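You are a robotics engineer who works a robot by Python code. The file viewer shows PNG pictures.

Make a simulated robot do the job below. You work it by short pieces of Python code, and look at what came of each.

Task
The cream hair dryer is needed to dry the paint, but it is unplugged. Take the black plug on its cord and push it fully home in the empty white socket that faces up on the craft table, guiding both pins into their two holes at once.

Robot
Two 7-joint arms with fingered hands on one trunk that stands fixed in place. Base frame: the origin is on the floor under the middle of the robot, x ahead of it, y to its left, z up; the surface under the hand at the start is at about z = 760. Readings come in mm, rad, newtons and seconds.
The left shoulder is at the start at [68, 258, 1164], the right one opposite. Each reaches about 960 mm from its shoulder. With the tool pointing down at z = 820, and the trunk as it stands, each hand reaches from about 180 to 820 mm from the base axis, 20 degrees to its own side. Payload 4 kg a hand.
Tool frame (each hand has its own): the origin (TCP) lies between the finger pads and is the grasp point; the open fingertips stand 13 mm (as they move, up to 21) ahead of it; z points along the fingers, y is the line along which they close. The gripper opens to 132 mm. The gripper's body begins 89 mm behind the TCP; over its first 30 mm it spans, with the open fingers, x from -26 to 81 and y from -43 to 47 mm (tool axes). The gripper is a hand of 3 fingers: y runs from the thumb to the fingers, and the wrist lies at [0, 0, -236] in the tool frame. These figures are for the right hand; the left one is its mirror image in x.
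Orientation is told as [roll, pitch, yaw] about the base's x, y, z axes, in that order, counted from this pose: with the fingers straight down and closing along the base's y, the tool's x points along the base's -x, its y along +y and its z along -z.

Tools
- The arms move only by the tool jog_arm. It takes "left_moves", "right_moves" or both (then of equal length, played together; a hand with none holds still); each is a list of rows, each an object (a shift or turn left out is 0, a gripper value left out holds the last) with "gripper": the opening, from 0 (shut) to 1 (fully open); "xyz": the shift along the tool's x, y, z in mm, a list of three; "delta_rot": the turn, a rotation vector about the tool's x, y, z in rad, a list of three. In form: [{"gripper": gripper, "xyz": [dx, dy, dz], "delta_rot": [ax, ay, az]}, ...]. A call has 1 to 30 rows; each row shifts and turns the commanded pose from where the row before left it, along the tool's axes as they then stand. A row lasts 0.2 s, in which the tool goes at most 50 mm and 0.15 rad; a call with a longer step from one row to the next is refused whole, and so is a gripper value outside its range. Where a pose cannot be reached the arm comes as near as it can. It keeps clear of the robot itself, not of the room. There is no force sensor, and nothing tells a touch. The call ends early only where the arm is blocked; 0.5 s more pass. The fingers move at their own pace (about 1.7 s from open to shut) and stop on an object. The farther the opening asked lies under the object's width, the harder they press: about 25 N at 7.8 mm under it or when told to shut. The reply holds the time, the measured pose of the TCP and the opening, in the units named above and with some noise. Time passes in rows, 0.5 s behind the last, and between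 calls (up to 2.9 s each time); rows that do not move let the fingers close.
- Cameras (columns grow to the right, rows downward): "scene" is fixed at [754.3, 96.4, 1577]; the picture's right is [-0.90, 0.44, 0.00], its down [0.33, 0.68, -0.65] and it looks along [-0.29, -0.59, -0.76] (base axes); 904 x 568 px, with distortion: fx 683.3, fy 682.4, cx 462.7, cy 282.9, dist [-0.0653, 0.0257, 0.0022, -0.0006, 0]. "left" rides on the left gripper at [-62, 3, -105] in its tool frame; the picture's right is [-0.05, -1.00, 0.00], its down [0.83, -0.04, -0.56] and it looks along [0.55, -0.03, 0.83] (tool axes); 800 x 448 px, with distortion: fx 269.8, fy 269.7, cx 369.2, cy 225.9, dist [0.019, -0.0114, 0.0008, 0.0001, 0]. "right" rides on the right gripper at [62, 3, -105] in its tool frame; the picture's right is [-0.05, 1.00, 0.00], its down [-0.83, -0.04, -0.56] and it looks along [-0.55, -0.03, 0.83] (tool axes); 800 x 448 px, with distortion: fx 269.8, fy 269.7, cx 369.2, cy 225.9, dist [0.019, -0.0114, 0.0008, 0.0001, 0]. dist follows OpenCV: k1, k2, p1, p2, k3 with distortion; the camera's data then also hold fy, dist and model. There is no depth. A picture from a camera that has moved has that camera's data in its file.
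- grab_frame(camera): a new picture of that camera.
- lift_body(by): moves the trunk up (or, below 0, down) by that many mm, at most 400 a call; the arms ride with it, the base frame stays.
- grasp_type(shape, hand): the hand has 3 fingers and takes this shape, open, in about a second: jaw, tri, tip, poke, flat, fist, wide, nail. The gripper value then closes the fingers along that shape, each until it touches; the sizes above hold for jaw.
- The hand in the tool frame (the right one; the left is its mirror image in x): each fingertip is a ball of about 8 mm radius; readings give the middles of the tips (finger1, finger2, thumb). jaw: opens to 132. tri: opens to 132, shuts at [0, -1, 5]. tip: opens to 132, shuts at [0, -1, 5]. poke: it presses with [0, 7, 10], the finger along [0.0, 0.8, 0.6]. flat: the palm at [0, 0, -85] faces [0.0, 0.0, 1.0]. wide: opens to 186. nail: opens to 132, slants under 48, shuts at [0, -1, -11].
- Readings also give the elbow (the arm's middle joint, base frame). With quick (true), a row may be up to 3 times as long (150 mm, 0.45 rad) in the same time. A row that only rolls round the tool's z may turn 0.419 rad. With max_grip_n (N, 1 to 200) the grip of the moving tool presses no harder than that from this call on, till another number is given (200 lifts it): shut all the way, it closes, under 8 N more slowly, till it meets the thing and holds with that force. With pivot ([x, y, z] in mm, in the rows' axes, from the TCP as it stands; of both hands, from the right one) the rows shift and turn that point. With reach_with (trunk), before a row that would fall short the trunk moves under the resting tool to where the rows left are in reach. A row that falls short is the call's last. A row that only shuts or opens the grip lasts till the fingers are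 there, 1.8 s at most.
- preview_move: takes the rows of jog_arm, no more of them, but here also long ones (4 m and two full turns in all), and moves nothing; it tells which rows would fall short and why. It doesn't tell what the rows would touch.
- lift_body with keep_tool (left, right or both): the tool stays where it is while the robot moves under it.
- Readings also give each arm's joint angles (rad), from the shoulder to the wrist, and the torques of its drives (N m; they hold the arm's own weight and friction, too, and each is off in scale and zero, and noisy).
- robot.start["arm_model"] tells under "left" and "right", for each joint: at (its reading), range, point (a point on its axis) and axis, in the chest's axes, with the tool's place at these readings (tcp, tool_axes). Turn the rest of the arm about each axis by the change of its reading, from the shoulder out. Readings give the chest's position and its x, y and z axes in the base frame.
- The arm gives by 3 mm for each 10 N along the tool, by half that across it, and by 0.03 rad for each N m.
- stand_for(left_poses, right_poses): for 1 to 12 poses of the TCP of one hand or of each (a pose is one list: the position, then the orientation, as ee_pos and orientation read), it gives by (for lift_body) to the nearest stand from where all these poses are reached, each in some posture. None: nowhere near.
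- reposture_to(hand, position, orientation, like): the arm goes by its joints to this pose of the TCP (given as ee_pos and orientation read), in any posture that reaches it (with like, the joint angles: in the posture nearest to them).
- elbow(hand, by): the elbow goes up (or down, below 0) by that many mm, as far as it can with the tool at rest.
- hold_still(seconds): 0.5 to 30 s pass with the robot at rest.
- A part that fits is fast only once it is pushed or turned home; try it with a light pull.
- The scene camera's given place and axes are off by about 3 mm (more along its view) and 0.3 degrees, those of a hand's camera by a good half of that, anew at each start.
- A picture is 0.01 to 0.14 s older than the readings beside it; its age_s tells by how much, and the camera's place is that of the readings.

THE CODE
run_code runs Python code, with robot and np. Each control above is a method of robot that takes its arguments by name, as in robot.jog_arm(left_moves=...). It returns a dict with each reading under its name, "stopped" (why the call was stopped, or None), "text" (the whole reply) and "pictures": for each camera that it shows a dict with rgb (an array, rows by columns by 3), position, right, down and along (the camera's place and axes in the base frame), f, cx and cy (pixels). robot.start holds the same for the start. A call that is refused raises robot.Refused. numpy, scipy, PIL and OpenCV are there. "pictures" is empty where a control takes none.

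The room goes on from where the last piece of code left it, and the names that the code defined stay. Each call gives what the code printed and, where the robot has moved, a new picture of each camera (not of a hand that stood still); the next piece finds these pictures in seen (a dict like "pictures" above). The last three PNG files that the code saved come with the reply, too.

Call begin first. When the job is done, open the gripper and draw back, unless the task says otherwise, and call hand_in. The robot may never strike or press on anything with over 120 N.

Request:
begin()

```text
The code runs in /workdir/runs/start0.
time_s: 0.0
left_ee_pos: [577.1, -46.0, 1093.5]
left_orientation: [0.001, 0.002, 0.001]
left_width: 132.0
left_shape: jaw
left_fingertips: [[-11.6, 74.1, 4.7], [12.0, 73.8, 5.6], [0.6, -75.8, 3.6]]
left_joint angles: [1.735, 0.106, -1.122, 1.485, 1.515, -2.012, 2.936]
left_joint torques: [19.82, 1.45, 11.0, 2.51, -0.89, 0.16, 0.24]
left_elbow: [409.9, 265.3, 1175.2]
right_ee_pos: [376.5, -410.9, 1077.5]
right_orientation: [0.001, 0.001, 0.002]
right_width: 131.8
right_shape: jaw
right_fingertips: [[12.2, 74.7, 5.3], [-11.9, 74.2, 4.9], [0.0, -74.5, 4.1]]
right_joint angles: [0.175, 1.487, 0.471, 2.058, -1.421, 2.021, 2.072]
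right_joint torques: [9.92, 13.35, 9.68, -1.04, 0.66, 0.0, 0.04]
right_elbow: [96.2, -599.4, 1151.5]
trunk travel left (down, up): [-200.0, 262.0]
chest position: [32.3, -0.8, 1170.7]
chest axes: [[0.9839, 0.0006, -0.1787], [-0.0002, 1.0, 0.0021], [0.1787, -0.002, 0.9839]]
at 0 s; pictures: scene, right, left
```

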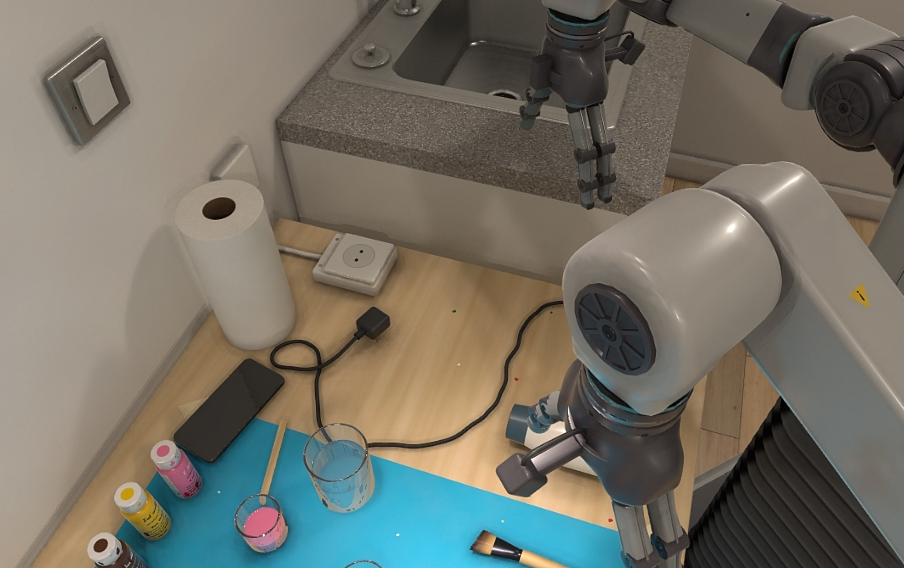

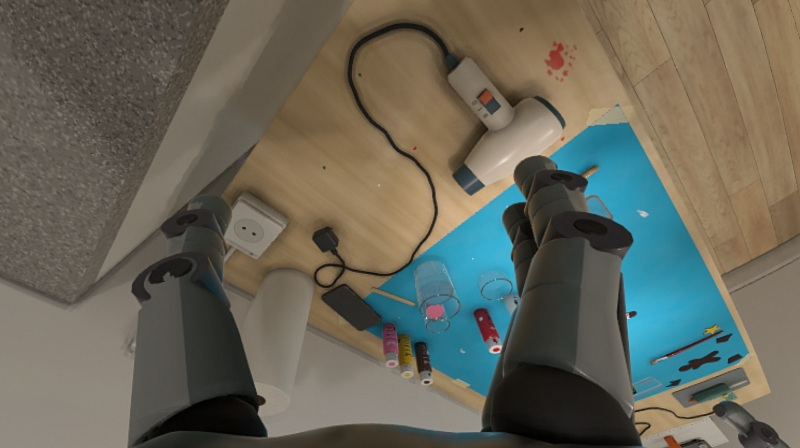

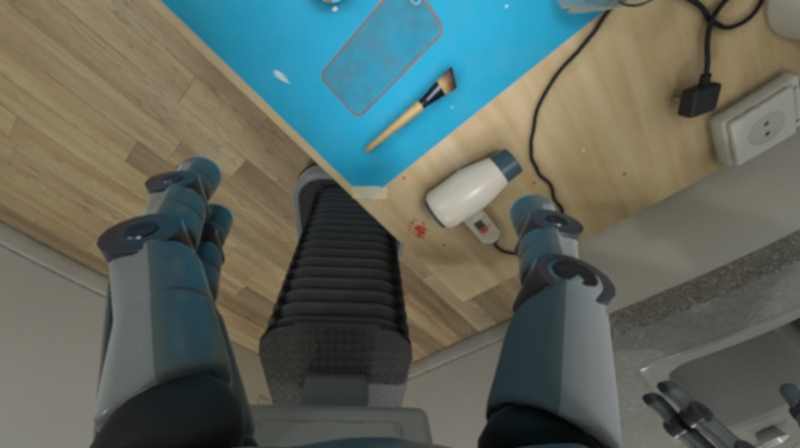

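```python
import numpy as np, cv2, json
from PIL import Image
s=robot.start
for k,v in s.items():
    if k not in('pictures','text'): print(k, v)
for c,p in s['pictures'].items():
    print(c,{k:(v if k!='rgb' else v.shape) for k,v in p.items()})
def crop(p,box,scale,name):
    im=Image.fromarray(np.asarray(p['rgb'])).crop(box)
    im=im.resize((im.width*scale,im.height*scale),Image.BICUBIC); im.save(name)
crop(s['pictures']['scene'],(260,200,460,400),5,'a.png')
crop(s['pictures']['right'],(200,170,400,330),5,'b.png')
crop(s['pictures']['left'],(640,20,800,180),5,'c.png')
```

```text
stopped None
time_s 0.0
left_ee_pos [577.1, -46.0, 1093.5]
left_orientation [0.001, 0.002, 0.001]
left_width 132.0
left_shape jaw
left_fingertips [[-11.6, 74.1, 4.7], [12.0, 73.8, 5.6], [0.6, -75.8, 3.6]]
left_joint angles [1.735, 0.106, -1.122, 1.485, 1.515, -2.012, 2.936]
left_joint torques [19.82, 1.45, 11.0, 2.51, -0.89, 0.16, 0.24]
left_elbow [409.9, 265.3, 1175.2]
right_ee_pos [376.5, -410.9, 1077.5]
right_orientation [0.001, 0.001, 0.002]
right_width 131.8
right_shape jaw
right_fingertips [[12.2, 74.7, 5.3], [-11.9, 74.2, 4.9], [0.0, -74.5, 4.1]]
right_joint angles [0.175, 1.487, 0.471, 2.058, -1.421, 2.021, 2.072]
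right_joint torques [9.92, 13.35, 9.68, -1.04, 0.66, 0.0, 0.04]
right_elbow [96.2, -599.4, 1151.5]
trunk travel left (down, up) [-200.0, 262.0]
chest position [32.3, -0.8, 1170.7]
chest axes [[0.9839, 0.0006, -0.1787], [-0.0002, 1.0, 0.0021], [0.1787, -0.002, 0.9839]]
arm_model {'left': {'at': [1.73451, 0.10681, -1.12312, 1.48597, 1.5146, -2.01306, 2.93547], 'range': [[-1.15192, 2.96706], [-0.40143, 2.56563], [-2.56563, 2.56563], [0.03491, 2.51327], [-2.86234, 2.86234], [-2.00713, 2.00713], [-3.00197, 3.00197]], 'point': [[35.3, 187.0, -0.1], [35.4, 260.6, -0.2], [135.3, 271.5, 16.7], [369.0, 268.6, 70.1], [412.3, 169.1, 128.6], [501.6, -41.1, 255.8], [511.6, -41.3, 201.8]], 'axis': [[-0.0004, -1.0, 0.002], [-0.1669, 0.0021, 0.986], [-0.9804, -0.1067, -0.1657], [0.1958, -0.4323, -0.8802], [-0.1052, 0.8831, -0.4572], [-0.9624, -0.2061, -0.1767], [-0.1811, 0.0029, 0.9835]], 'slides': [False, False, False, False, False, False, False], 'tcp': [544.5, -41.8, 23.4], 'tool_axes': [[-0.9835, -0.0014, -0.1811], [-0.0009, 1.0, -0.0031], [0.1811, -0.0029, -0.9835]]}, 'right': {'at': [0.17418, 1.48772, 0.47054, 2.05774, -1.42035, 2.02127, 2.07101], 'range': [[-1.15192, 2.96706], [-0.40143, 2.56563], [-2.56563, 2.56563], [0.03491, 2.51327], [-2.86234, 2.86234], [-2.00713, 2.00713], [-3.00197, 3.00197]], 'point': [[35.2, -182.2, 0.7], [35.2, -255.8, 0.8], [36.6, -357.3, -7.3], [65.2, -595.4, -7.2], [160.5, -572.0, 67.4], [306.4, -405.0, 205.8], [316.4, -405.2, 151.7]], 'axis': [[-0.0004, -1.0, 0.002], [-0.9842, 0.0, -0.1772], [0.0143, -0.9967, -0.0796], [-0.6036, -0.0721, 0.794], [0.6978, 0.434, 0.5699], [-0.4718, 0.8771, -0.0902], [0.1814, -0.0036, -0.9834]], 'slides': [False, False, False, False, False, False, False], 'tcp': [349.3, -405.9, -26.6], 'tool_axes': [[-0.9834, -0.0008, -0.1814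], [-0.0002, 1.0, -0.0037], [0.1814, -0.0036, -0.9834]]}}
scene {'position': array([ 754.3,   96.4, 1577. ]), 'right': array([-0.8964,  0.4432,  0.    ]), 'down': array([ 0.3349,  0.6774, -0.6549]), 'along': array([-0.2903, -0.5871, -0.7557]), 'f': 683.3, 'cx': 462.7, 'cy': 282.9, 'fy': 682.4, 'dist': array([-0.0653,  0.0257,  0.0022, -0.0006,  0.    ]), 'model': 'radial', 'age_s': 0.067, 'rgb': (568, 904, 3)}
right {'position': array([ 314.9, -408.4, 1183.2]), 'right': array([0.0487, 0.9988, 0.0016]), 'down': array([ 0.8316, -0.0415,  0.5538]), 'along': array([ 0.5532, -0.0256, -0.8326]), 'f': 269.8, 'cx': 369.2, 'cy': 225.9, 'fy': 269.7, 'dist': array([ 0.019 , -0.0114,  0.0008,  0.0001,  0.    ]), 'model': 'radial', 'age_s': 0.092, 'rgb': (448, 800, 3)}
left {'position': array([ 639.1,  -44.2, 1196.9]), 'right': array([ 0.0549, -0.9985, -0.0023]), 'down': array([-0.8299, -0.0469,  0.5559]), 'along': array([-0.5551, -0.0286, -0.8312]), 'f': 269.8, 'cx': 369.2, 'cy': 225.9, 'fy': 269.7, 'dist': array([ 0.019 , -0.0114,  0.0008,  0.0001,  0.    ]), 'model': 'radial', 'age_s': 0.074, 'rgb': (448, 800, 3)}
at 0 s; pictures: a.png, b.png, c.png
```

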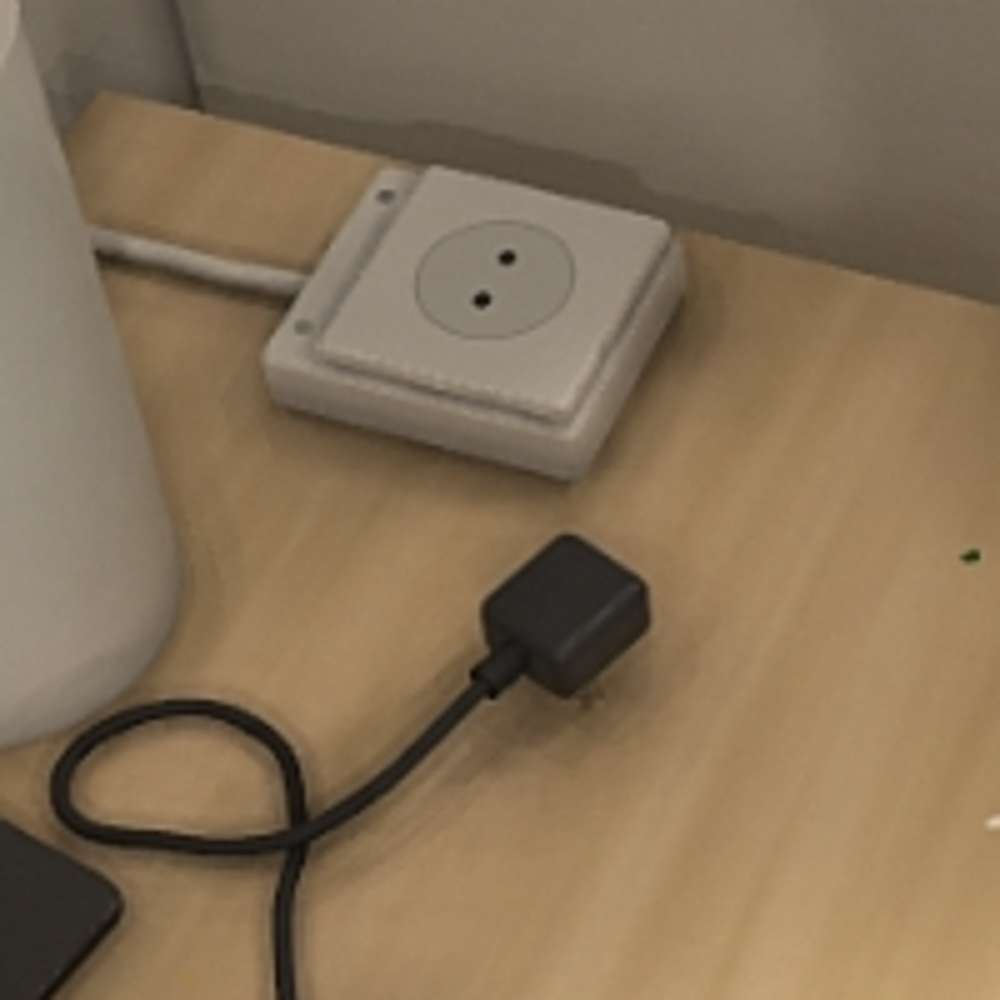

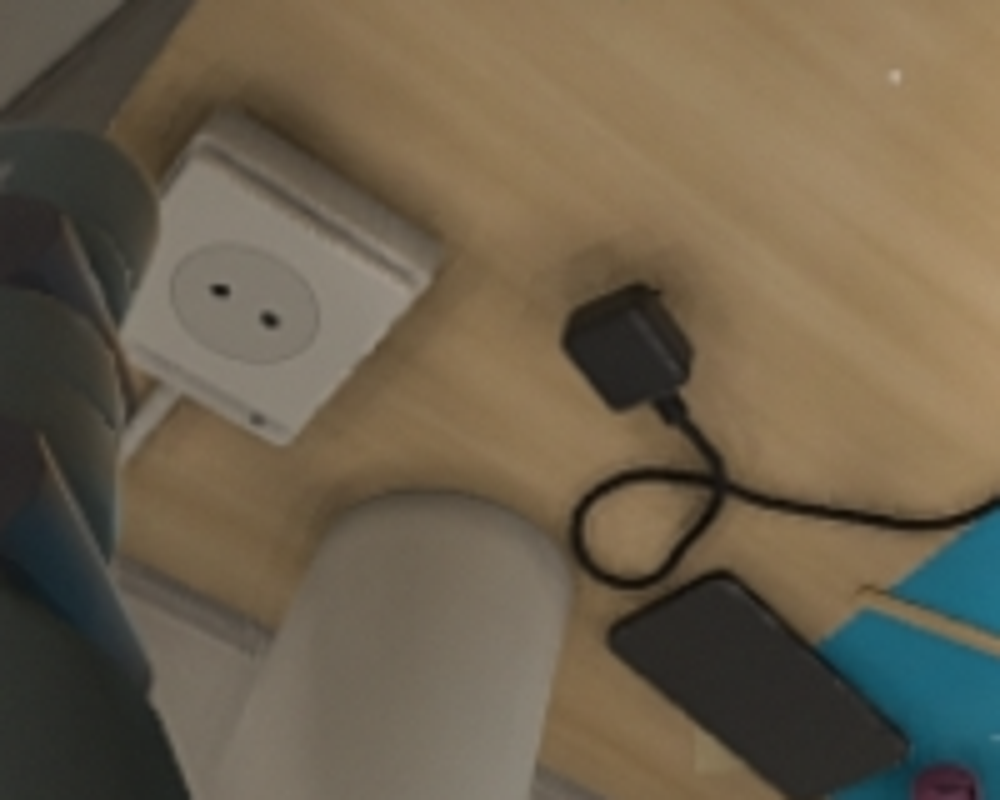

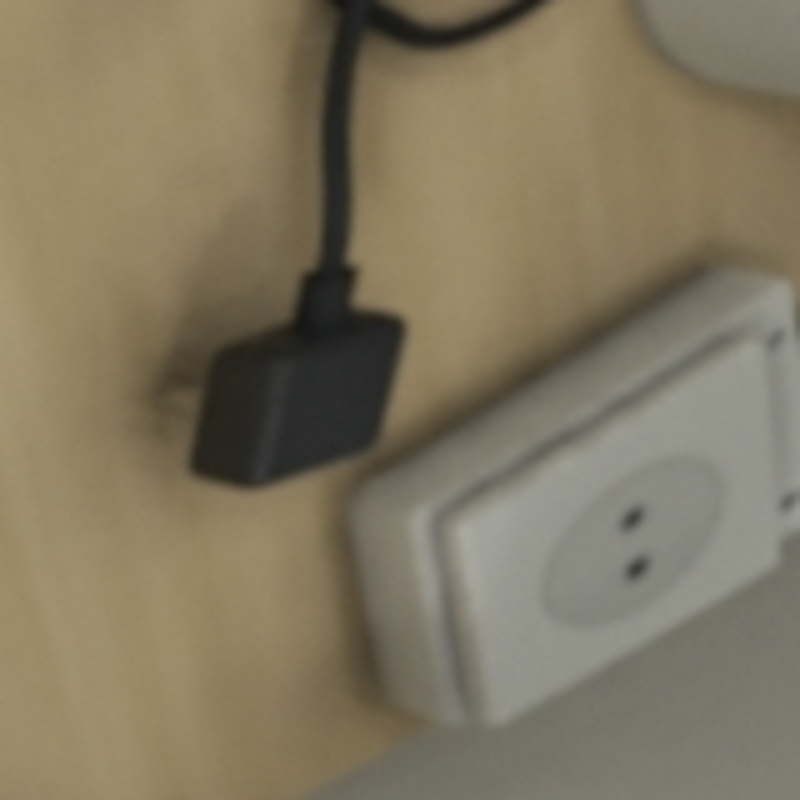

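```python
from scipy.spatial.transform import Rotation as Rot
from scipy.optimize import least_squares
def KD(p):
    K=np.array([[p['f'],0,p['cx']],[0,p.get('fy',p['f']),p['cy']],[0,0,1.]])
    return K,np.asarray(p['dist'],float)
def Rc(p): return np.array([p['right'],p['down'],p['along']],float)  # rows
def ray(p,uv):
    K,D=KD(p)
    n=cv2.undistortPointsIter(np.array([[uv]],float),K,D,None,None,(3,100,1e-10))[0,0] if hasattr(cv2,'undistortPointsIter') else cv2.undistortPoints(np.array([[uv]],float),K,D)[0,0]
    d=Rc(p).T@np.array([n[0],n[1],1.]); return np.asarray(p['position'],float),d/np.linalg.norm(d)
def onz(p,uv,z):
    o,d=ray(p,uv); return o+d*(z-o[2])/d[2]
def proj(p,X):
    X=np.atleast_2d(np.asarray(X,float)); K,D=KD(p)
    c=(X-p['position'])@Rc(p).T
    x=c[:,0]/c[:,2];y=c[:,1]/c[:,2];r2=x*x+y*y
    k=1+D[0]*r2+D[1]*r2**2+D[4]*r2**3
    xd=x*k+2*D[2]*x*y+D[3]*(r2+2*x*x); yd=y*k+D[2]*(r2+2*y*y)+2*D[3]*x*y
    return np.c_[K[0,0]*xd+K[0,2],K[1,1]*yd+K[1,2]]
def tri(obs):
    A=np.zeros((3,3));b=np.zeros(3);R=[]
    for p,uv in obs:
        o,d=ray(p,uv);M=np.eye(3)-np.outer(d,d);A+=M;b+=M@o;R.append((o,d))
    X=np.linalg.solve(A,b)
    return X.round(1),[round(float(np.linalg.norm(np.cross(X-o,d))),1) for o,d in R]
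P0=s['pictures']
def cp(box,sc,u,v): return (box[0]+(u+.5)/sc-.5, box[1]+(v+.5)/sc-.5)
A=lambda u,v:(P0['scene'],cp((260,200),5,u,v))
B=lambda u,v:(P0['right'],cp((200,170),5,u,v))
C=lambda u,v:(P0['left'],cp((640,20),5,u,v))
print('hole1',tri([A(507,257),B(219,290),C(637,568)]))
print('hole2',tri([A(482,300),B(269,320),C(632,519)]))
print('plug c1',tri([A(568,535),B(563,338),C(378,445)]))
print('plug c2',tri([A(648,590),B(635,300),C(258,483)]))
print('plug c3',tri([A(560,660),B(675,375),C(283,362)]))
print('plug c4',tri([A(483,605),B(613,408),C(402,320)]))
print('boot',tri([A(485,678),B(675,415),C(330,272)]))
for n,uv in dict(roll_base=(262,345),table_corner=(280,218),phone=(247,359),glass=(345,508),dryer=(520,425),cordend=(560,302)).items(): print(n,onz(P0['scene'],uv,760).round())
for z in (960,980,1000,1020): print(z,onz(P0['scene'],(219,208),z).round())
print('roll top',tri([(P0['scene'],(219,208)),(P0['right'],(262,402))]))
```

```text
hole1 (array([ 568.1, -641.3,  792. ]), [2.9, 1.6, 1.3])
hole2 (array([ 581.6, -627.5,  792.1]), [2.7, 1.6, 1.2])
plug c1 (array([ 593. , -524.4,  796.5]), [2.0, 2.6, 1.3])
plug c2 (array([ 579.7, -497.1,  795. ]), [1.3, 3.0, 2.5])
plug c3 (array([ 611.5, -485.6,  794.3]), [1.0, 0.7, 0.6])
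plug c4 (array([ 624.4, -510.6,  796.3]), [2.4, 1.6, 1.1])
boot (array([ 632.9, -489.2,  791. ]), [2.9, 1.3, 1.8])
roll_base [ 759. -561.  760.]
table_corner [ 658. -813.  760.]
phone [ 786. -546.  760.]
glass [ 734. -272.  760.]
dryer [ 483. -278.  760.]
cordend [ 323. -437.  760.]
960 [ 750. -646.  960.]
980 [ 750. -622.  980.]
1000 [ 750. -598. 1000.]
1020 [ 750. -574. 1020.]
roll top (array([ 749.6, -593.1,  995.8]), [6.3, 6.3])
at 0 s; pictures: none, as the robot has not moved
```

```python
print('pin',tri([A(585,702),B(660,290),C(168,395)]))
crop(P0['scene'],(160,60,700,340),2,'a.png')
crop(P0['right'],(0,0,400,448),3,'b.png')
crop(P0['left'],(480,120,800,448),3,'c.png')
```

```text
pin (array([ 600.3, -495.3,  757.1]), [3.3, 2.5, 2.2])
at 0 s; pictures: a.png, b.png, c.png
```

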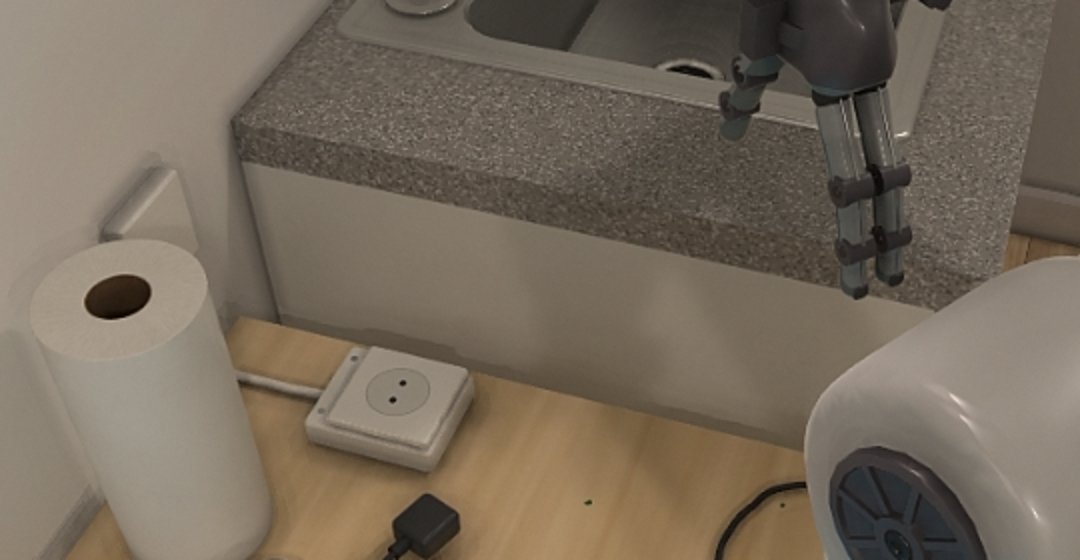

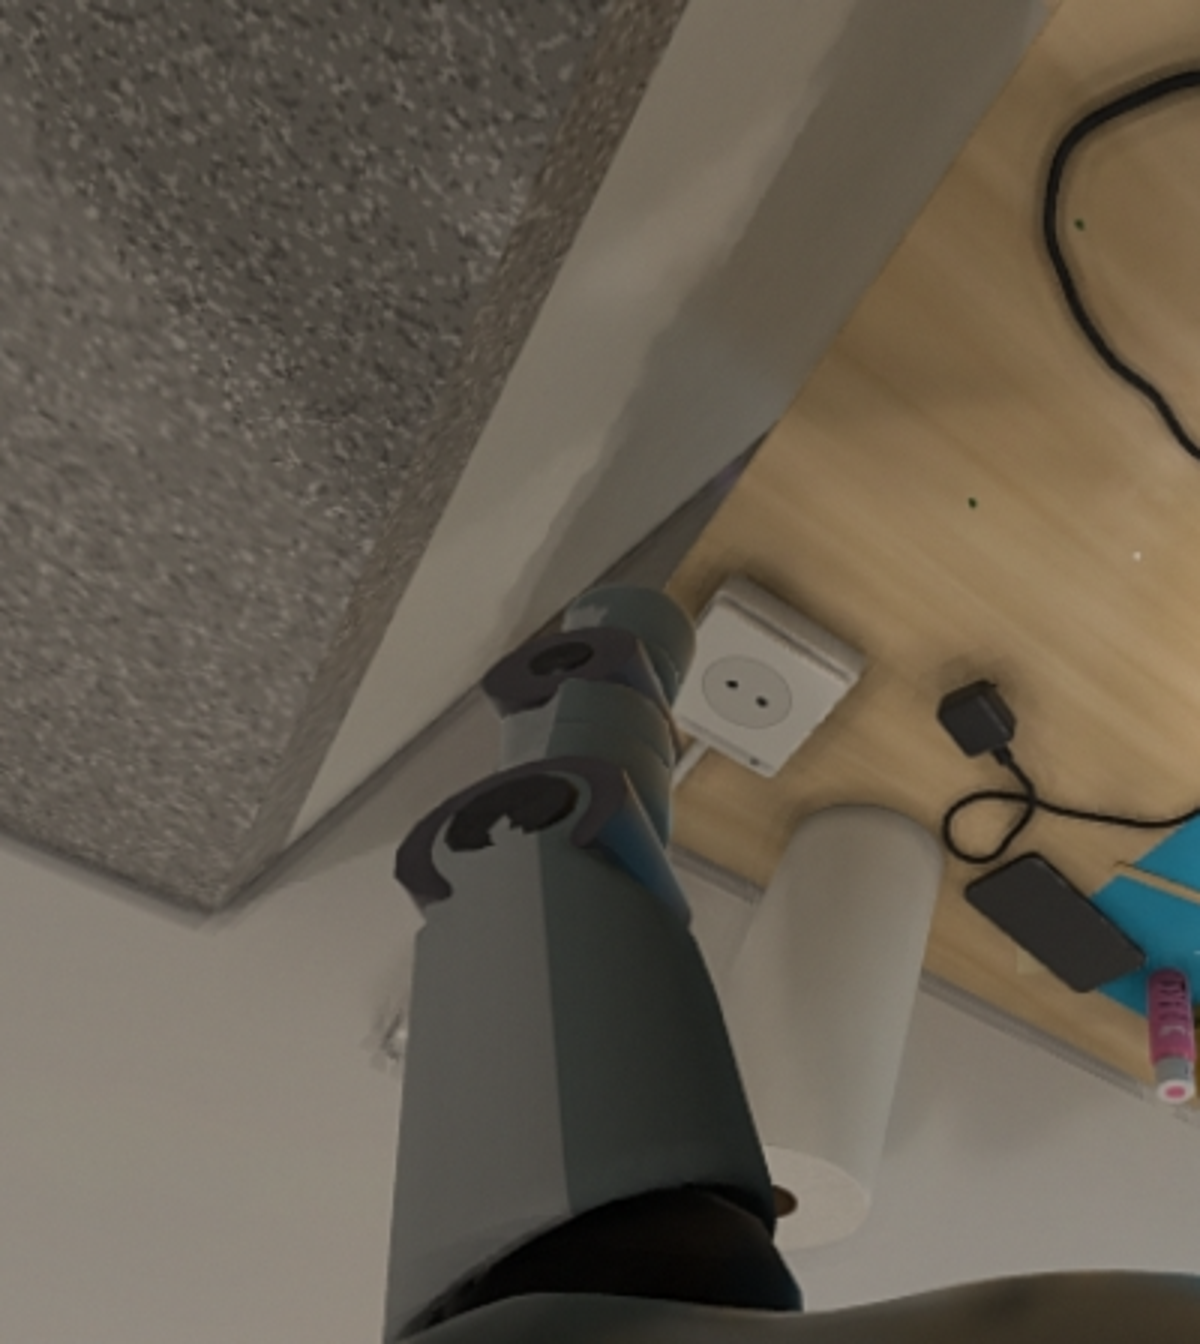

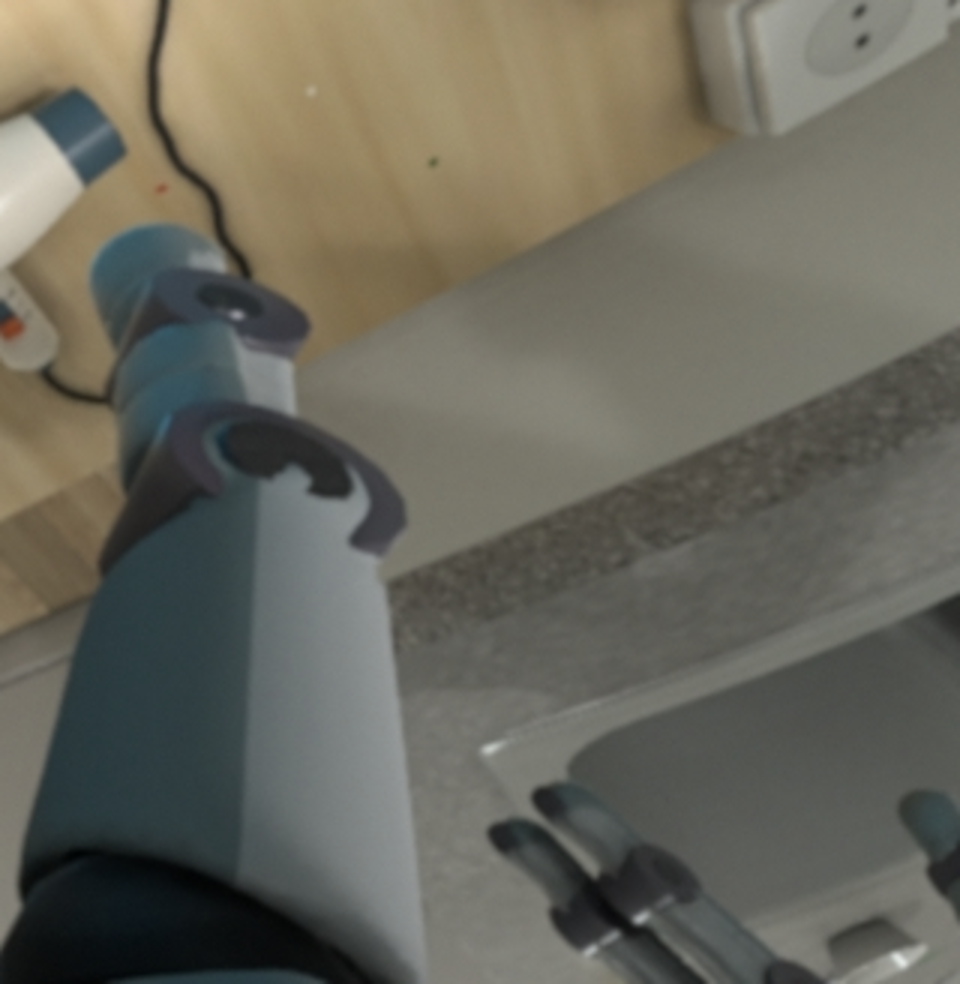

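```python
A2=lambda u,v:(P0['scene'],cp((160,60),2,u,v))
B2=lambda u,v:(P0['right'],cp((0,0),3,u,v))
print('counter top corner',tri([A2(233,121),B2(212,912)]))
print('counter low corner',tri([A2(240,160),B2(280,850)]))
X,_=tri([A2(233,121),B2(212,912)])
for uv in [(233,121),(600,197),(1000,280)]: print(onz(*A2(*uv),X[2]).round())
for uv in [(610,0),(440,380),(212,912)]: print(onz(*B2(*uv),X[2]).round())
for uv in [(240,318),(800,450)]: print('table',onz(*A2(*uv),759).round())
R0=np.diag([-1.,1,-1])
def Rof(rpy): return Rot.from_euler('xyz',rpy).as_matrix()@R0
def rpyof(R): return Rot.from_matrix(R@R0.T).as_euler('xyz')
last=s
def pose(h,r=None):
    r=r or last
    return np.array(r[h+'_ee_pos'],float),Rof(r[h+'_orientation'])
cmd={h:pose(h) for h in('left','right')}
def mkrows(p0,Ra,p1,Rb,step=40,astep=0.12,grip=None):
    rv=Rot.from_matrix(Ra.T@Rb).as_rotvec()
    n=max(1,int(np.ceil(max(np.linalg.norm(p1-p0)/step,np.linalg.norm(rv)/astep))))
    rows=[];R=Ra.copy();dR=Rot.from_rotvec(rv/n).as_matrix()
    for i in range(n):
        row={'xyz':[float(v) for v in R.T@((p1-p0)/n)],'delta_rot':[float(v) for v in rv/n]}
        if grip is not None: row['gripper']=float(grip)
        rows.append(row);R=R@dR
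    return rows
def show(r,h):
    print(h,'t',r['time_s'],'pos',r[h+'_ee_pos'],'rpy',r[h+'_orientation'],'w',r[h+'_width'],'stopped',r['stopped'])
    print('   q',r[h+'_joint angles'],'tq',r[h+'_joint torques'],'elbow',r[h+'_elbow'])
def goto(h,p,R=None,step=40,astep=0.12,grip=None,preview=False,frm='meas',quiet=False,**kw):
    global last
    p0,Ra=pose(h) if frm=='meas' else cmd[h]
    p=np.array(p,float)
    if R is None: R=Ra
    R=np.array(R,float)
    if R.shape==(3,): R=Rof(R)
    rows=mkrows(p0,Ra,p,R,step,astep,grip)
    if preview:
        r=robot.preview_move(**{h+'_moves':rows}); print(r['text']); return r
    for i in range(0,len(rows),30):
        r=robot.jog_arm(**{h+'_moves':rows[i:i+30]},**kw); last=r
        if r['stopped']: break
    cmd[h]=(p,R)
    if not quiet or r['stopped']: show(r,h)
    return r
goto('right',[540,-530,950],[0,0,0],preview=True)
goto('right',[602,-504,787],[0,0,0.4],preview=True)
goto('right',[575,-634,800],[0,0,-0.78],preview=True)
```

```text
counter top corner (array([ 616.1, -874.7,  908.6]), [2.2, 2.2])
counter low corner (array([ 617.3, -878.7,  865.2]), [3.2, 3.2])
[ 615. -879.  909.]
[ 389. -653.  909.]
[ 168. -440.  909.]
[ 279. -536.  909.]
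[ 370. -628.  909.]
[ 614. -870.  909.]
table [ 659. -812.  759.]
table [ 304. -468.  759.]
every row is in reach
right fingertips at the last pose, as now bent (base frame): [[526.0, -455.0, 947.0], [550.0, -455.0, 947.0], [538.0, -604.0, 948.0]]
every row is in reach
right fingertips at the last pose, as now bent (base frame): [[561.0, -440.0, 784.0], [583.0, -430.0, 784.0], [630.0, -572.0, 785.0]]
every row is in reach
right fingertips at the last pose, as now bent (base frame): [[617.0, -572.0, 797.0], [634.0, -589.0, 797.0], [521.0, -686.0, 798.0]]
at 0 s; pictures: scene
```

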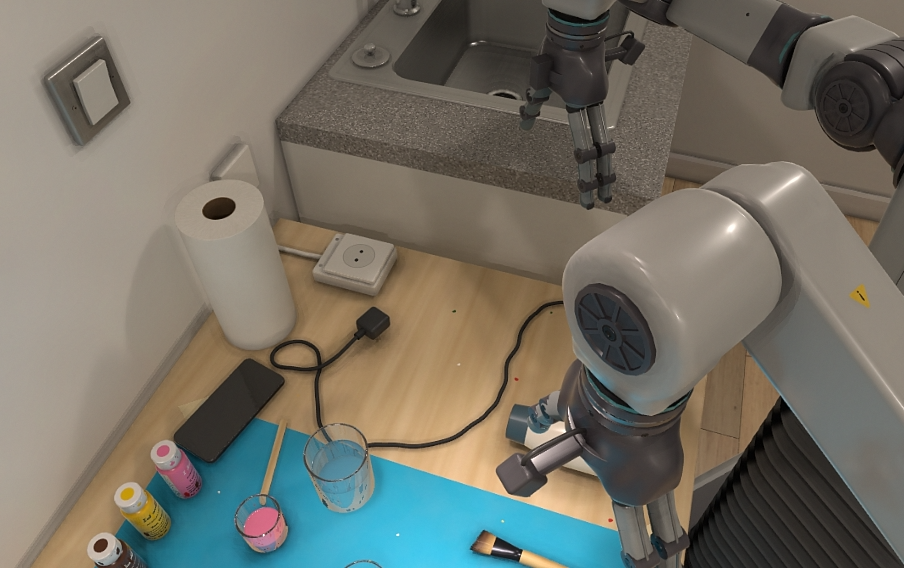

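```python
r=goto('right',[570,-515,960],[0,0,0.4])
print(r['text'])
views=[]
def snap(h='right',n=1):
    ims=[]
    for i in range(n):
        g=robot.grab_frame(camera=h); p=dict(g['pictures'][h]); ims.append(np.asarray(p['rgb']).astype(np.float32))
    p['rgbf']=np.mean(ims,0); p['rgb']=np.clip(p['rgbf']+.5,0,255).astype(np.uint8); p['cam']=h
    return p,g
p,g=snap(); print(g.keys()); print(g['text'])
```

```text
right t 2.6 pos [567.6, -513.5, 961.4] rpy [-0.002, 0.001, 0.398] w 131.8 stopped None
   q [-0.51, 2.056, 0.407, 1.381, -1.134, 1.328, 1.187] tq [17.08, 10.98, 10.22, -3.23, 0.68, 0.06, 0.12] elbow [200.1, -551.7, 1276.0]
time_s: 2.6
left_ee_pos: [576.9, -46.4, 1093.4]
left_orientation: [0.001, 0.002, 0.001]
left_width: 132.0
left_shape: jaw
left_fingertips: [[-11.6, 74.1, 4.7], [12.0, 73.8, 5.6], [0.6, -75.8, 3.6]]
left_joint angles: [1.735, 0.106, -1.122, 1.489, 1.515, -2.014, 2.937]
left_joint torques: [19.97, 1.17, 11.03, 2.66, -0.85, 0.16, 0.25]
left_elbow: [409.9, 265.3, 1175.2]
right_ee_pos: [567.6, -513.5, 961.4]
right_orientation: [-0.002, 0.001, 0.398]
right_width: 131.8
right_shape: jaw
right_fingertips: [[12.2, 74.7, 5.3], [-11.9, 74.2, 4.9], [0.0, -74.5, 4.1]]
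right_joint angles: [-0.51, 2.056, 0.407, 1.381, -1.134, 1.328, 1.187]
right_joint torques: [17.08, 10.98, 10.22, -3.23, 0.68, 0.06, 0.12]
right_elbow: [200.1, -551.7, 1276.0]
right joints allow a turn about the tool's z of: [1.92, -4.189]
trunk travel left (down, up): [-200.0, 262.0]
chest position: [34.6, -2.1, 1170.2]
chest axes: [[0.9838, 0.0005, -0.1793], [-0.0001, 1.0, 0.0022], [0.1793, -0.0022, 0.9838]]
dict_keys(['stopped', 'text', 'taken', 'pictures'])
taken
at 3 s; pictures: scene, right
```

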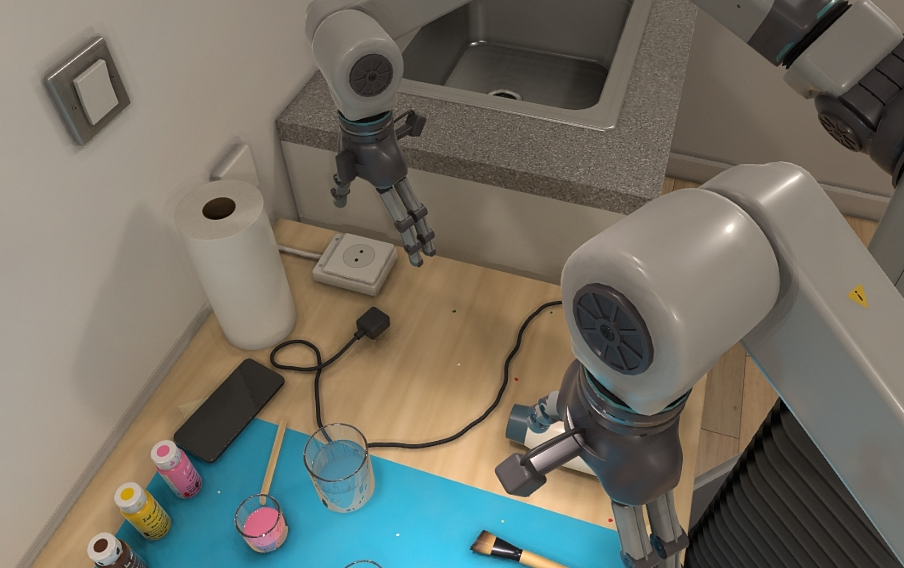

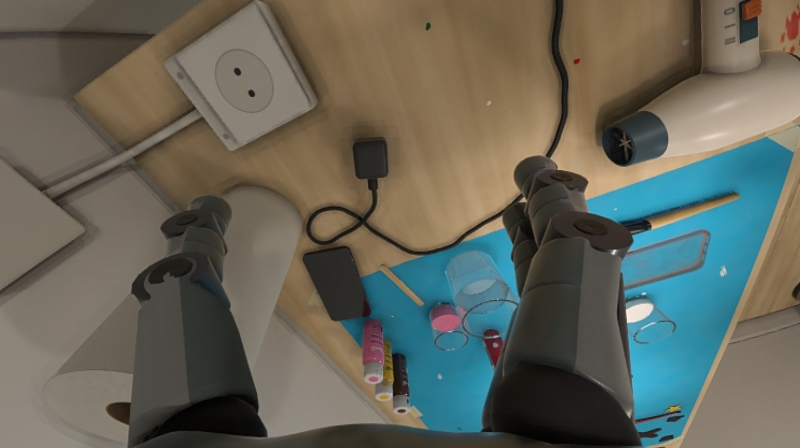

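```python
def settle(t=0.6):
    global last
    last=robot.hold_still(seconds=t); return last
def view(h='right',n=3,t=0.6):
    r=settle(t); p,_=snap(h,n); p['tool']=pose(h,r); p['r']=r; views.append(p); return p
v0=view(); show(last,'right')
goto('right',[546,-483,900],[0,-0.6,-0.35],preview=True)
goto('right',[546,-483,900],[0,-0.6,-0.35])
goto('right',[546,-483,820],[0,-0.6,-0.35],step=25)
v1=view(); show(last,'right')
def cropat(p,X,half,scale,name,gain=1.,gamma=1.):
    u,v=proj(p,X)[0]; box=(int(u-half),int(v-half),int(u-half)+2*half,int(v-half)+2*half)
    a=p.get('rgbf',np.asarray(p['rgb']).astype(np.float32))
    pad=200; a=np.pad(a,((pad,pad),(pad,pad),(0,0)))
    a=a[box[1]+pad:box[3]+pad,box[0]+pad:box[2]+pad]
    a=cv2.resize(a,None,fx=scale,fy=scale,interpolation=cv2.INTER_CUBIC)
    a=255*np.clip(a*gain/255,0,1)**gamma
    Image.fromarray(a.astype(np.uint8)).save(name); print(name,'box',box,'scale',scale); return box
cropat(v1,[602,-504,780],60,8,'a.png',1.3,0.7)
```

```text
right t 3.2 pos [567.6, -513.4, 961.1] rpy [-0.002, 0.001, 0.398] w 131.8 stopped None
   q [-0.51, 2.056, 0.407, 1.381, -1.134, 1.328, 1.187] tq [16.95, 11.17, 10.52, -3.45, 0.75, 0.02, 0.05] elbow [200.1, -551.7, 1276.0]
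every row is in reach
right fingertips at the last pose, as now bent (base frame): [[566.0, -412.0, 890.0], [584.0, -418.0, 903.0], [523.0, -555.0, 897.0]]
right t 5.8 pos [545.7, -484.2, 902.3] rpy [-0.003, -0.598, -0.349] w 131.8 stopped None
   q [-0.141, 1.363, 0.326, 2.0, -2.155, 1.204, 2.335] tq [10.79, 13.48, 11.22, 1.83, 0.48, -0.28, 0.04] elbow [76.1, -589.3, 1100.4]
right t 7.4 pos [548.2, -481.9, 819.4] rpy [0.004, -0.601, -0.35] w 131.8 stopped None
   q [-0.04, 1.339, 0.045, 1.943, -2.281, 1.051, 2.405] tq [10.46, 13.98, 11.42, 2.49, 0.5, -0.37, 0.07] elbow [84.7, -589.5, 1083.9]
right t 8.0 pos [548.4, -482.1, 819.5] rpy [0.002, -0.6, -0.348] w 131.8 stopped None
   q [-0.038, 1.339, 0.045, 1.943, -2.281, 1.051, 2.405] tq [11.36, 13.83, 10.99, 2.62, 0.41, -0.28, 0.04] elbow [84.7, -589.5, 1083.9]
a.png box (312, 136, 432, 256) scale 8
at 8 s; pictures: scene, right, a.png
```

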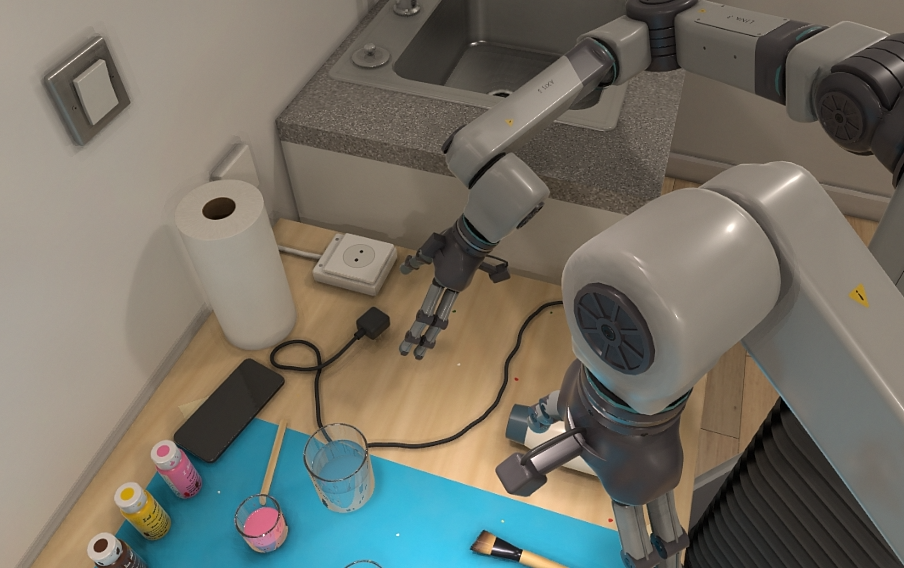

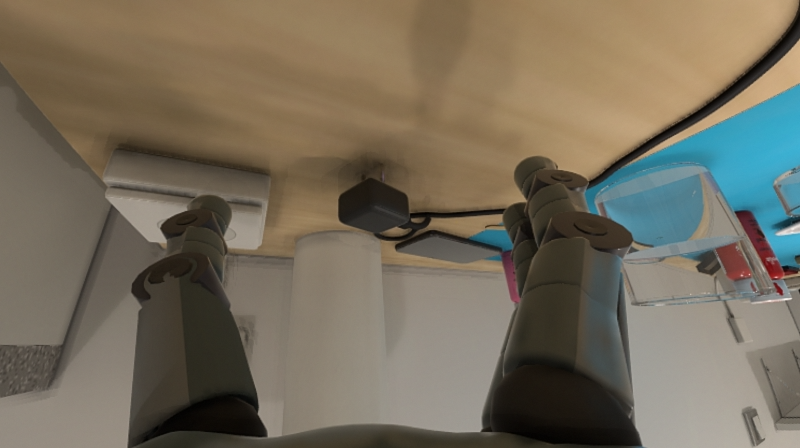

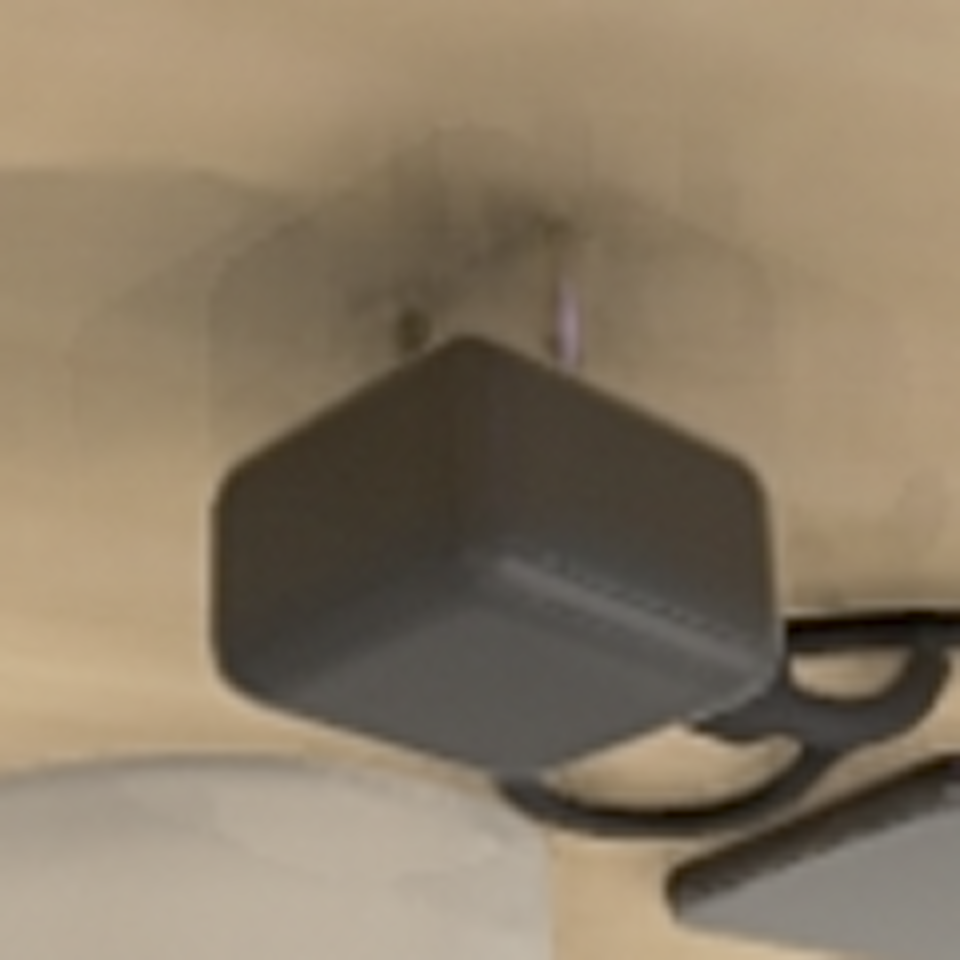

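```python
for uv in [(560,222),(410,312)]:
    print(onz(v1,cp((312,136),8,*uv),760).round(1))
goto('right',[552,-520,860],[0,-0.6,0.3],preview=True)
print(v1['position'])
```

```text
[ 595.2 -493.5  760. ]
[ 602.6 -510.9  760. ]
every row is in reach
right fingertips at the last pose, as now bent (base frame): [[523.0, -452.0, 848.0], [542.0, -446.0, 862.0], [575.0, -591.0, 856.0]]
[ 445.2 -444.6  869.6]
at 8 s; pictures: scene
```

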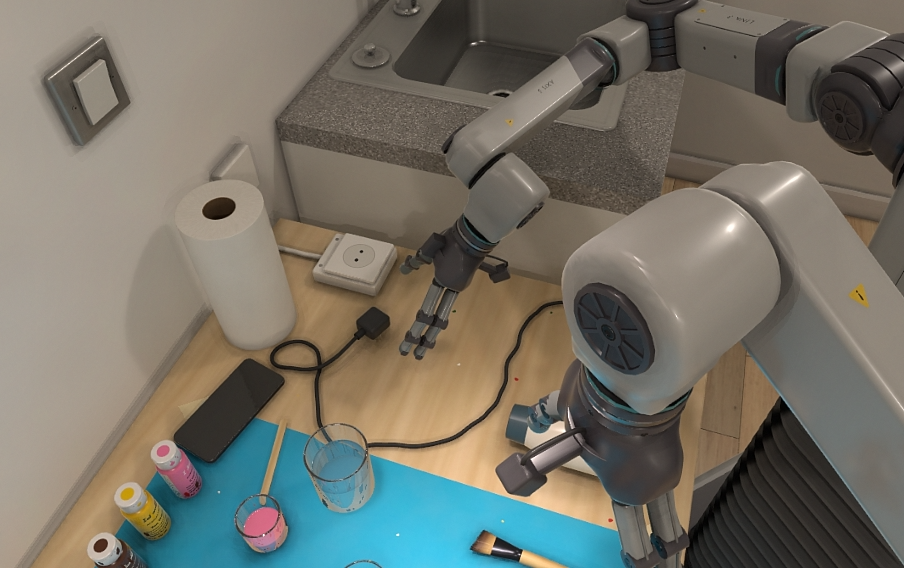

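```python
goto('right',[552,-520,845],[0,-0.6,0.3],step=25)
goto('right',[565,-516,825],[0,-0.6,0.3],step=20)
v2=view(); show(last,'right')
cropat(v2,[600,-503,780],60,8,'a.png',1.3,0.7)
goto('right',[595,-503,830],[0,0,0.4],step=20)
v3=view(); show(last,'right')
cropat(v3,[600,-503,785],60,8,'b.png',1.3,0.7)
```

```text
right t 10.2 pos [551.1, -520.0, 843.8] rpy [-0.003, -0.605, 0.299] w 131.8 stopped None
   q [-0.382, 1.281, 0.428, 1.688, -1.616, 0.88, 1.176] tq [9.96, 14.46, 12.04, 2.82, 0.84, -0.54, 0.09] elbow [44.8, -587.9, 1078.5]
right t 11.8 pos [564.4, -516.0, 825.2] rpy [0.005, -0.598, 0.295] w 131.8 stopped None
   q [-0.291, 1.389, 0.227, 1.635, -1.531, 0.768, 1.182] tq [10.38, 14.4, 11.71, 2.02, 0.8, -0.41, 0.04] elbow [73.0, -596.0, 1103.7]
right t 12.4 pos [564.2, -516.0, 825.2] rpy [0.005, -0.598, 0.295] w 131.8 stopped None
   q [-0.293, 1.388, 0.229, 1.635, -1.532, 0.77, 1.182] tq [10.97, 14.52, 11.49, 1.9, 0.86, -0.47, 0.09] elbow [72.4, -591.9, 1104.4]
a.png box (313, 111, 433, 231) scale 8
right t 14.8 pos [597.2, -502.8, 829.6] rpy [-0.002, -0.002, 0.406] w 131.8 stopped None
   q [0.932, 1.021, -0.578, 1.253, -2.028, 1.672, 1.168] tq [18.29, 9.85, 9.99, 3.98, 0.76, 0.09, 0.07] elbow [216.0, -536.9, 1044.4]
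right t 15.4 pos [597.0, -503.0, 829.6] rpy [-0.002, -0.002, 0.406] w 131.8 stopped None
   q [0.932, 1.021, -0.578, 1.253, -2.028, 1.67, 1.168] tq [18.05, 10.52, 10.21, 3.99, 0.75, 0.02, 0.06] elbow [216.0, -536.9, 1044.4]
b.png box (310, 116, 430, 236) scale 8
at 15 s; pictures: scene, right, a.png, b.png
```

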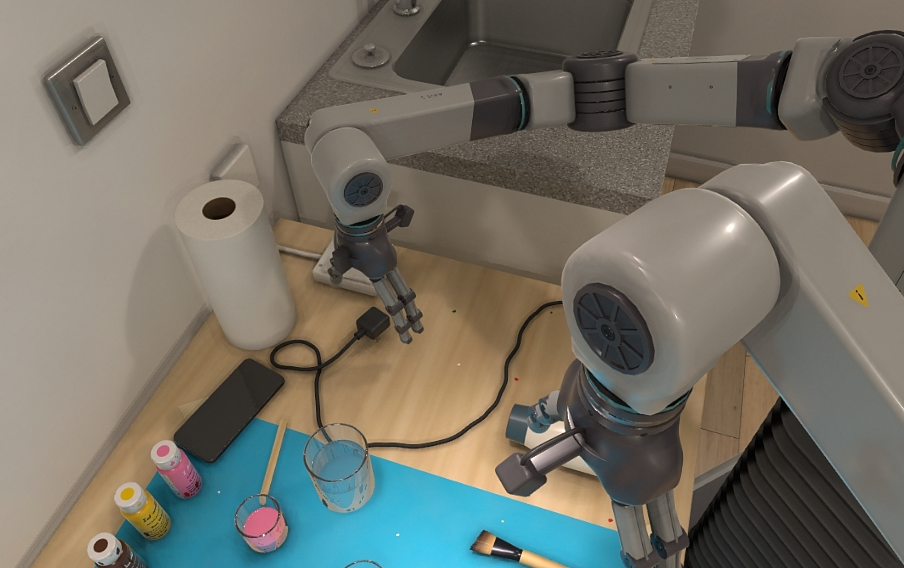

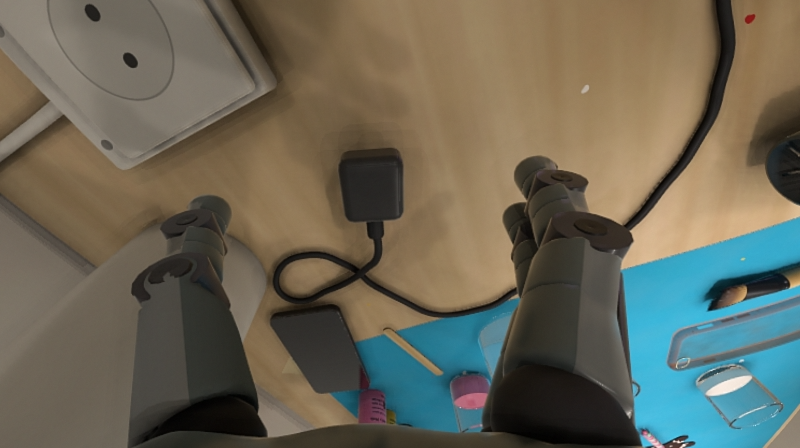

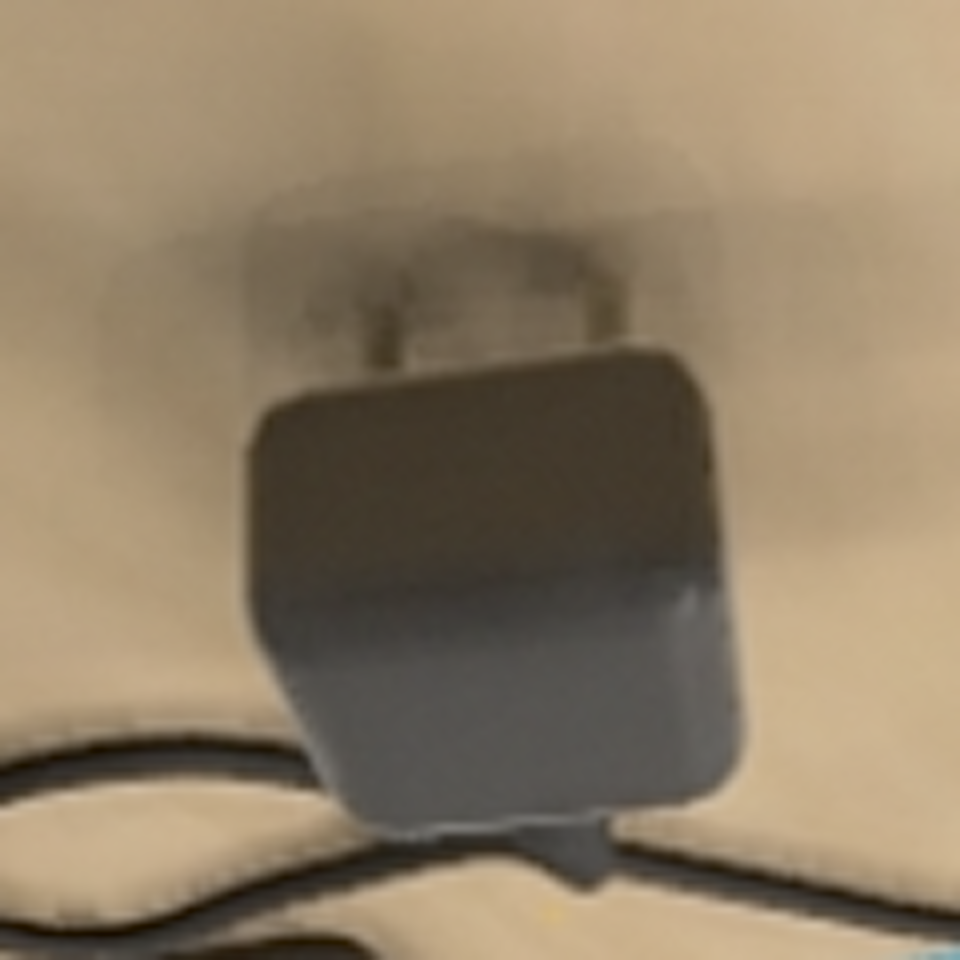

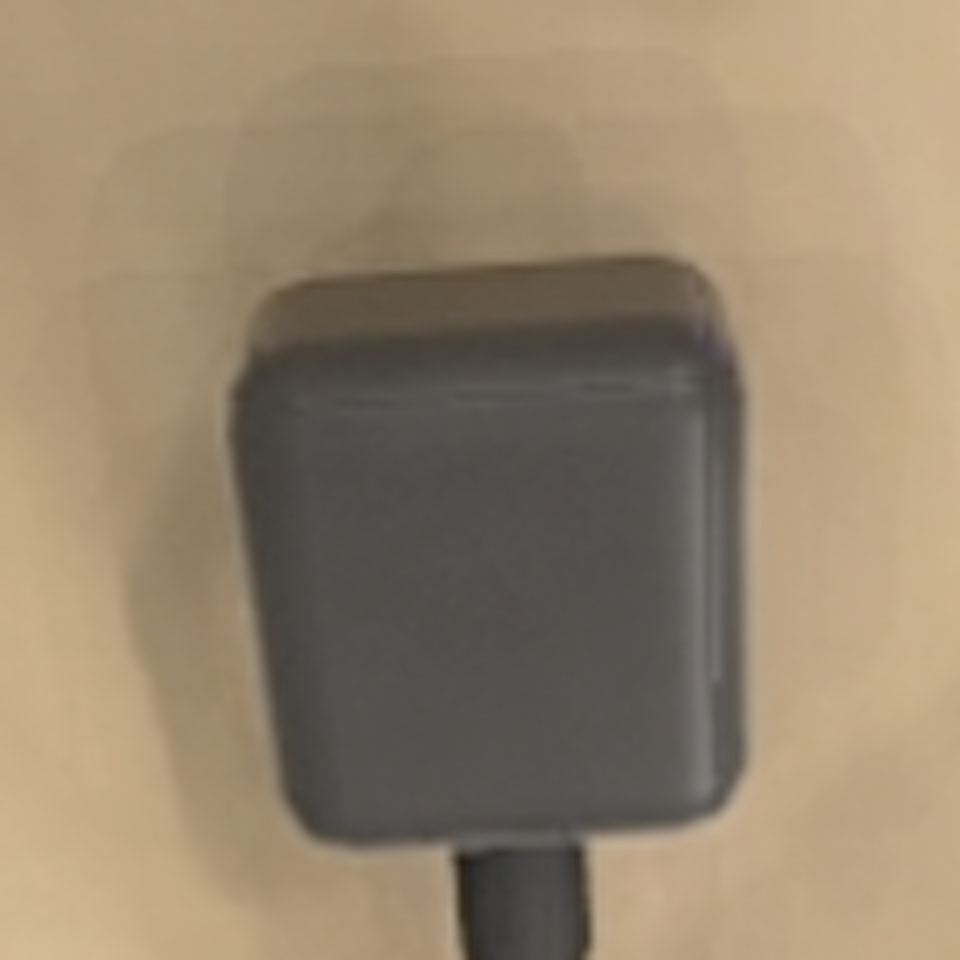

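```python
last=robot.elbow(hand='right',by=120); show(last,'right')
goto('right',[590,-540,870],[0,0,0.2],step=25)
v4=view(); show(last,'right')
goto('right',[575,-620,870],[0,0,-0.78],step=25)
v5=view(); show(last,'right')
cropat(v5,[575,-634,792],60,8,'a.png',1.2,1)
```

```text
right t 17.7 pos [596.8, -503.0, 829.5] rpy [0.0, 0.003, 0.405] w 131.8 stopped None
   q [1.778, 1.157, -1.873, 1.236, -1.471, 1.314, 1.23] tq [17.98, -0.36, 11.24, -0.39, 0.68, 0.09, -0.01] elbow [231.7, -556.5, 1159.4]
right t 18.7 pos [589.5, -538.9, 869.6] rpy [0.003, -0.001, 0.202] w 131.8 stopped None
   q [1.833, 1.215, -1.841, 1.211, -1.475, 1.4, 1.356] tq [17.57, -2.55, 11.1, -0.53, 0.84, 0.11, -0.01] elbow [216.1, -564.1, 1167.9]
right t 19.3 pos [589.6, -538.6, 869.3] rpy [0.003, -0.001, 0.204] w 131.8 stopped None
   q [1.833, 1.213, -1.841, 1.211, -1.477, 1.401, 1.354] tq [17.4, -2.09, 10.91, -0.86, 0.75, -0.02, 0.0] elbow [216.1, -564.1, 1167.9]
right t 21.6 pos [572.8, -620.8, 870.3] rpy [0.0, -0.001, -0.783] w 131.8 stopped None
   q [1.855, 1.258, -1.88, 1.058, -1.442, 1.401, 2.138] tq [16.46, -2.87, 10.31, -0.93, 0.71, -0.03, 0.01] elbow [200.9, -571.8, 1171.8]
right t 22.2 pos [572.9, -620.6, 870.4] rpy [0.002, -0.003, -0.782] w 131.8 stopped None
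   q [1.855, 1.258, -1.88, 1.058, -1.443, 1.401, 2.136] tq [16.79, -2.22, 10.13, -0.97, 0.78, 0.02, 0.03] elbow [200.9, -571.8, 1171.8]
a.png box (298, 106, 418, 226) scale 8
at 22 s; pictures: scene, right, a.png
```

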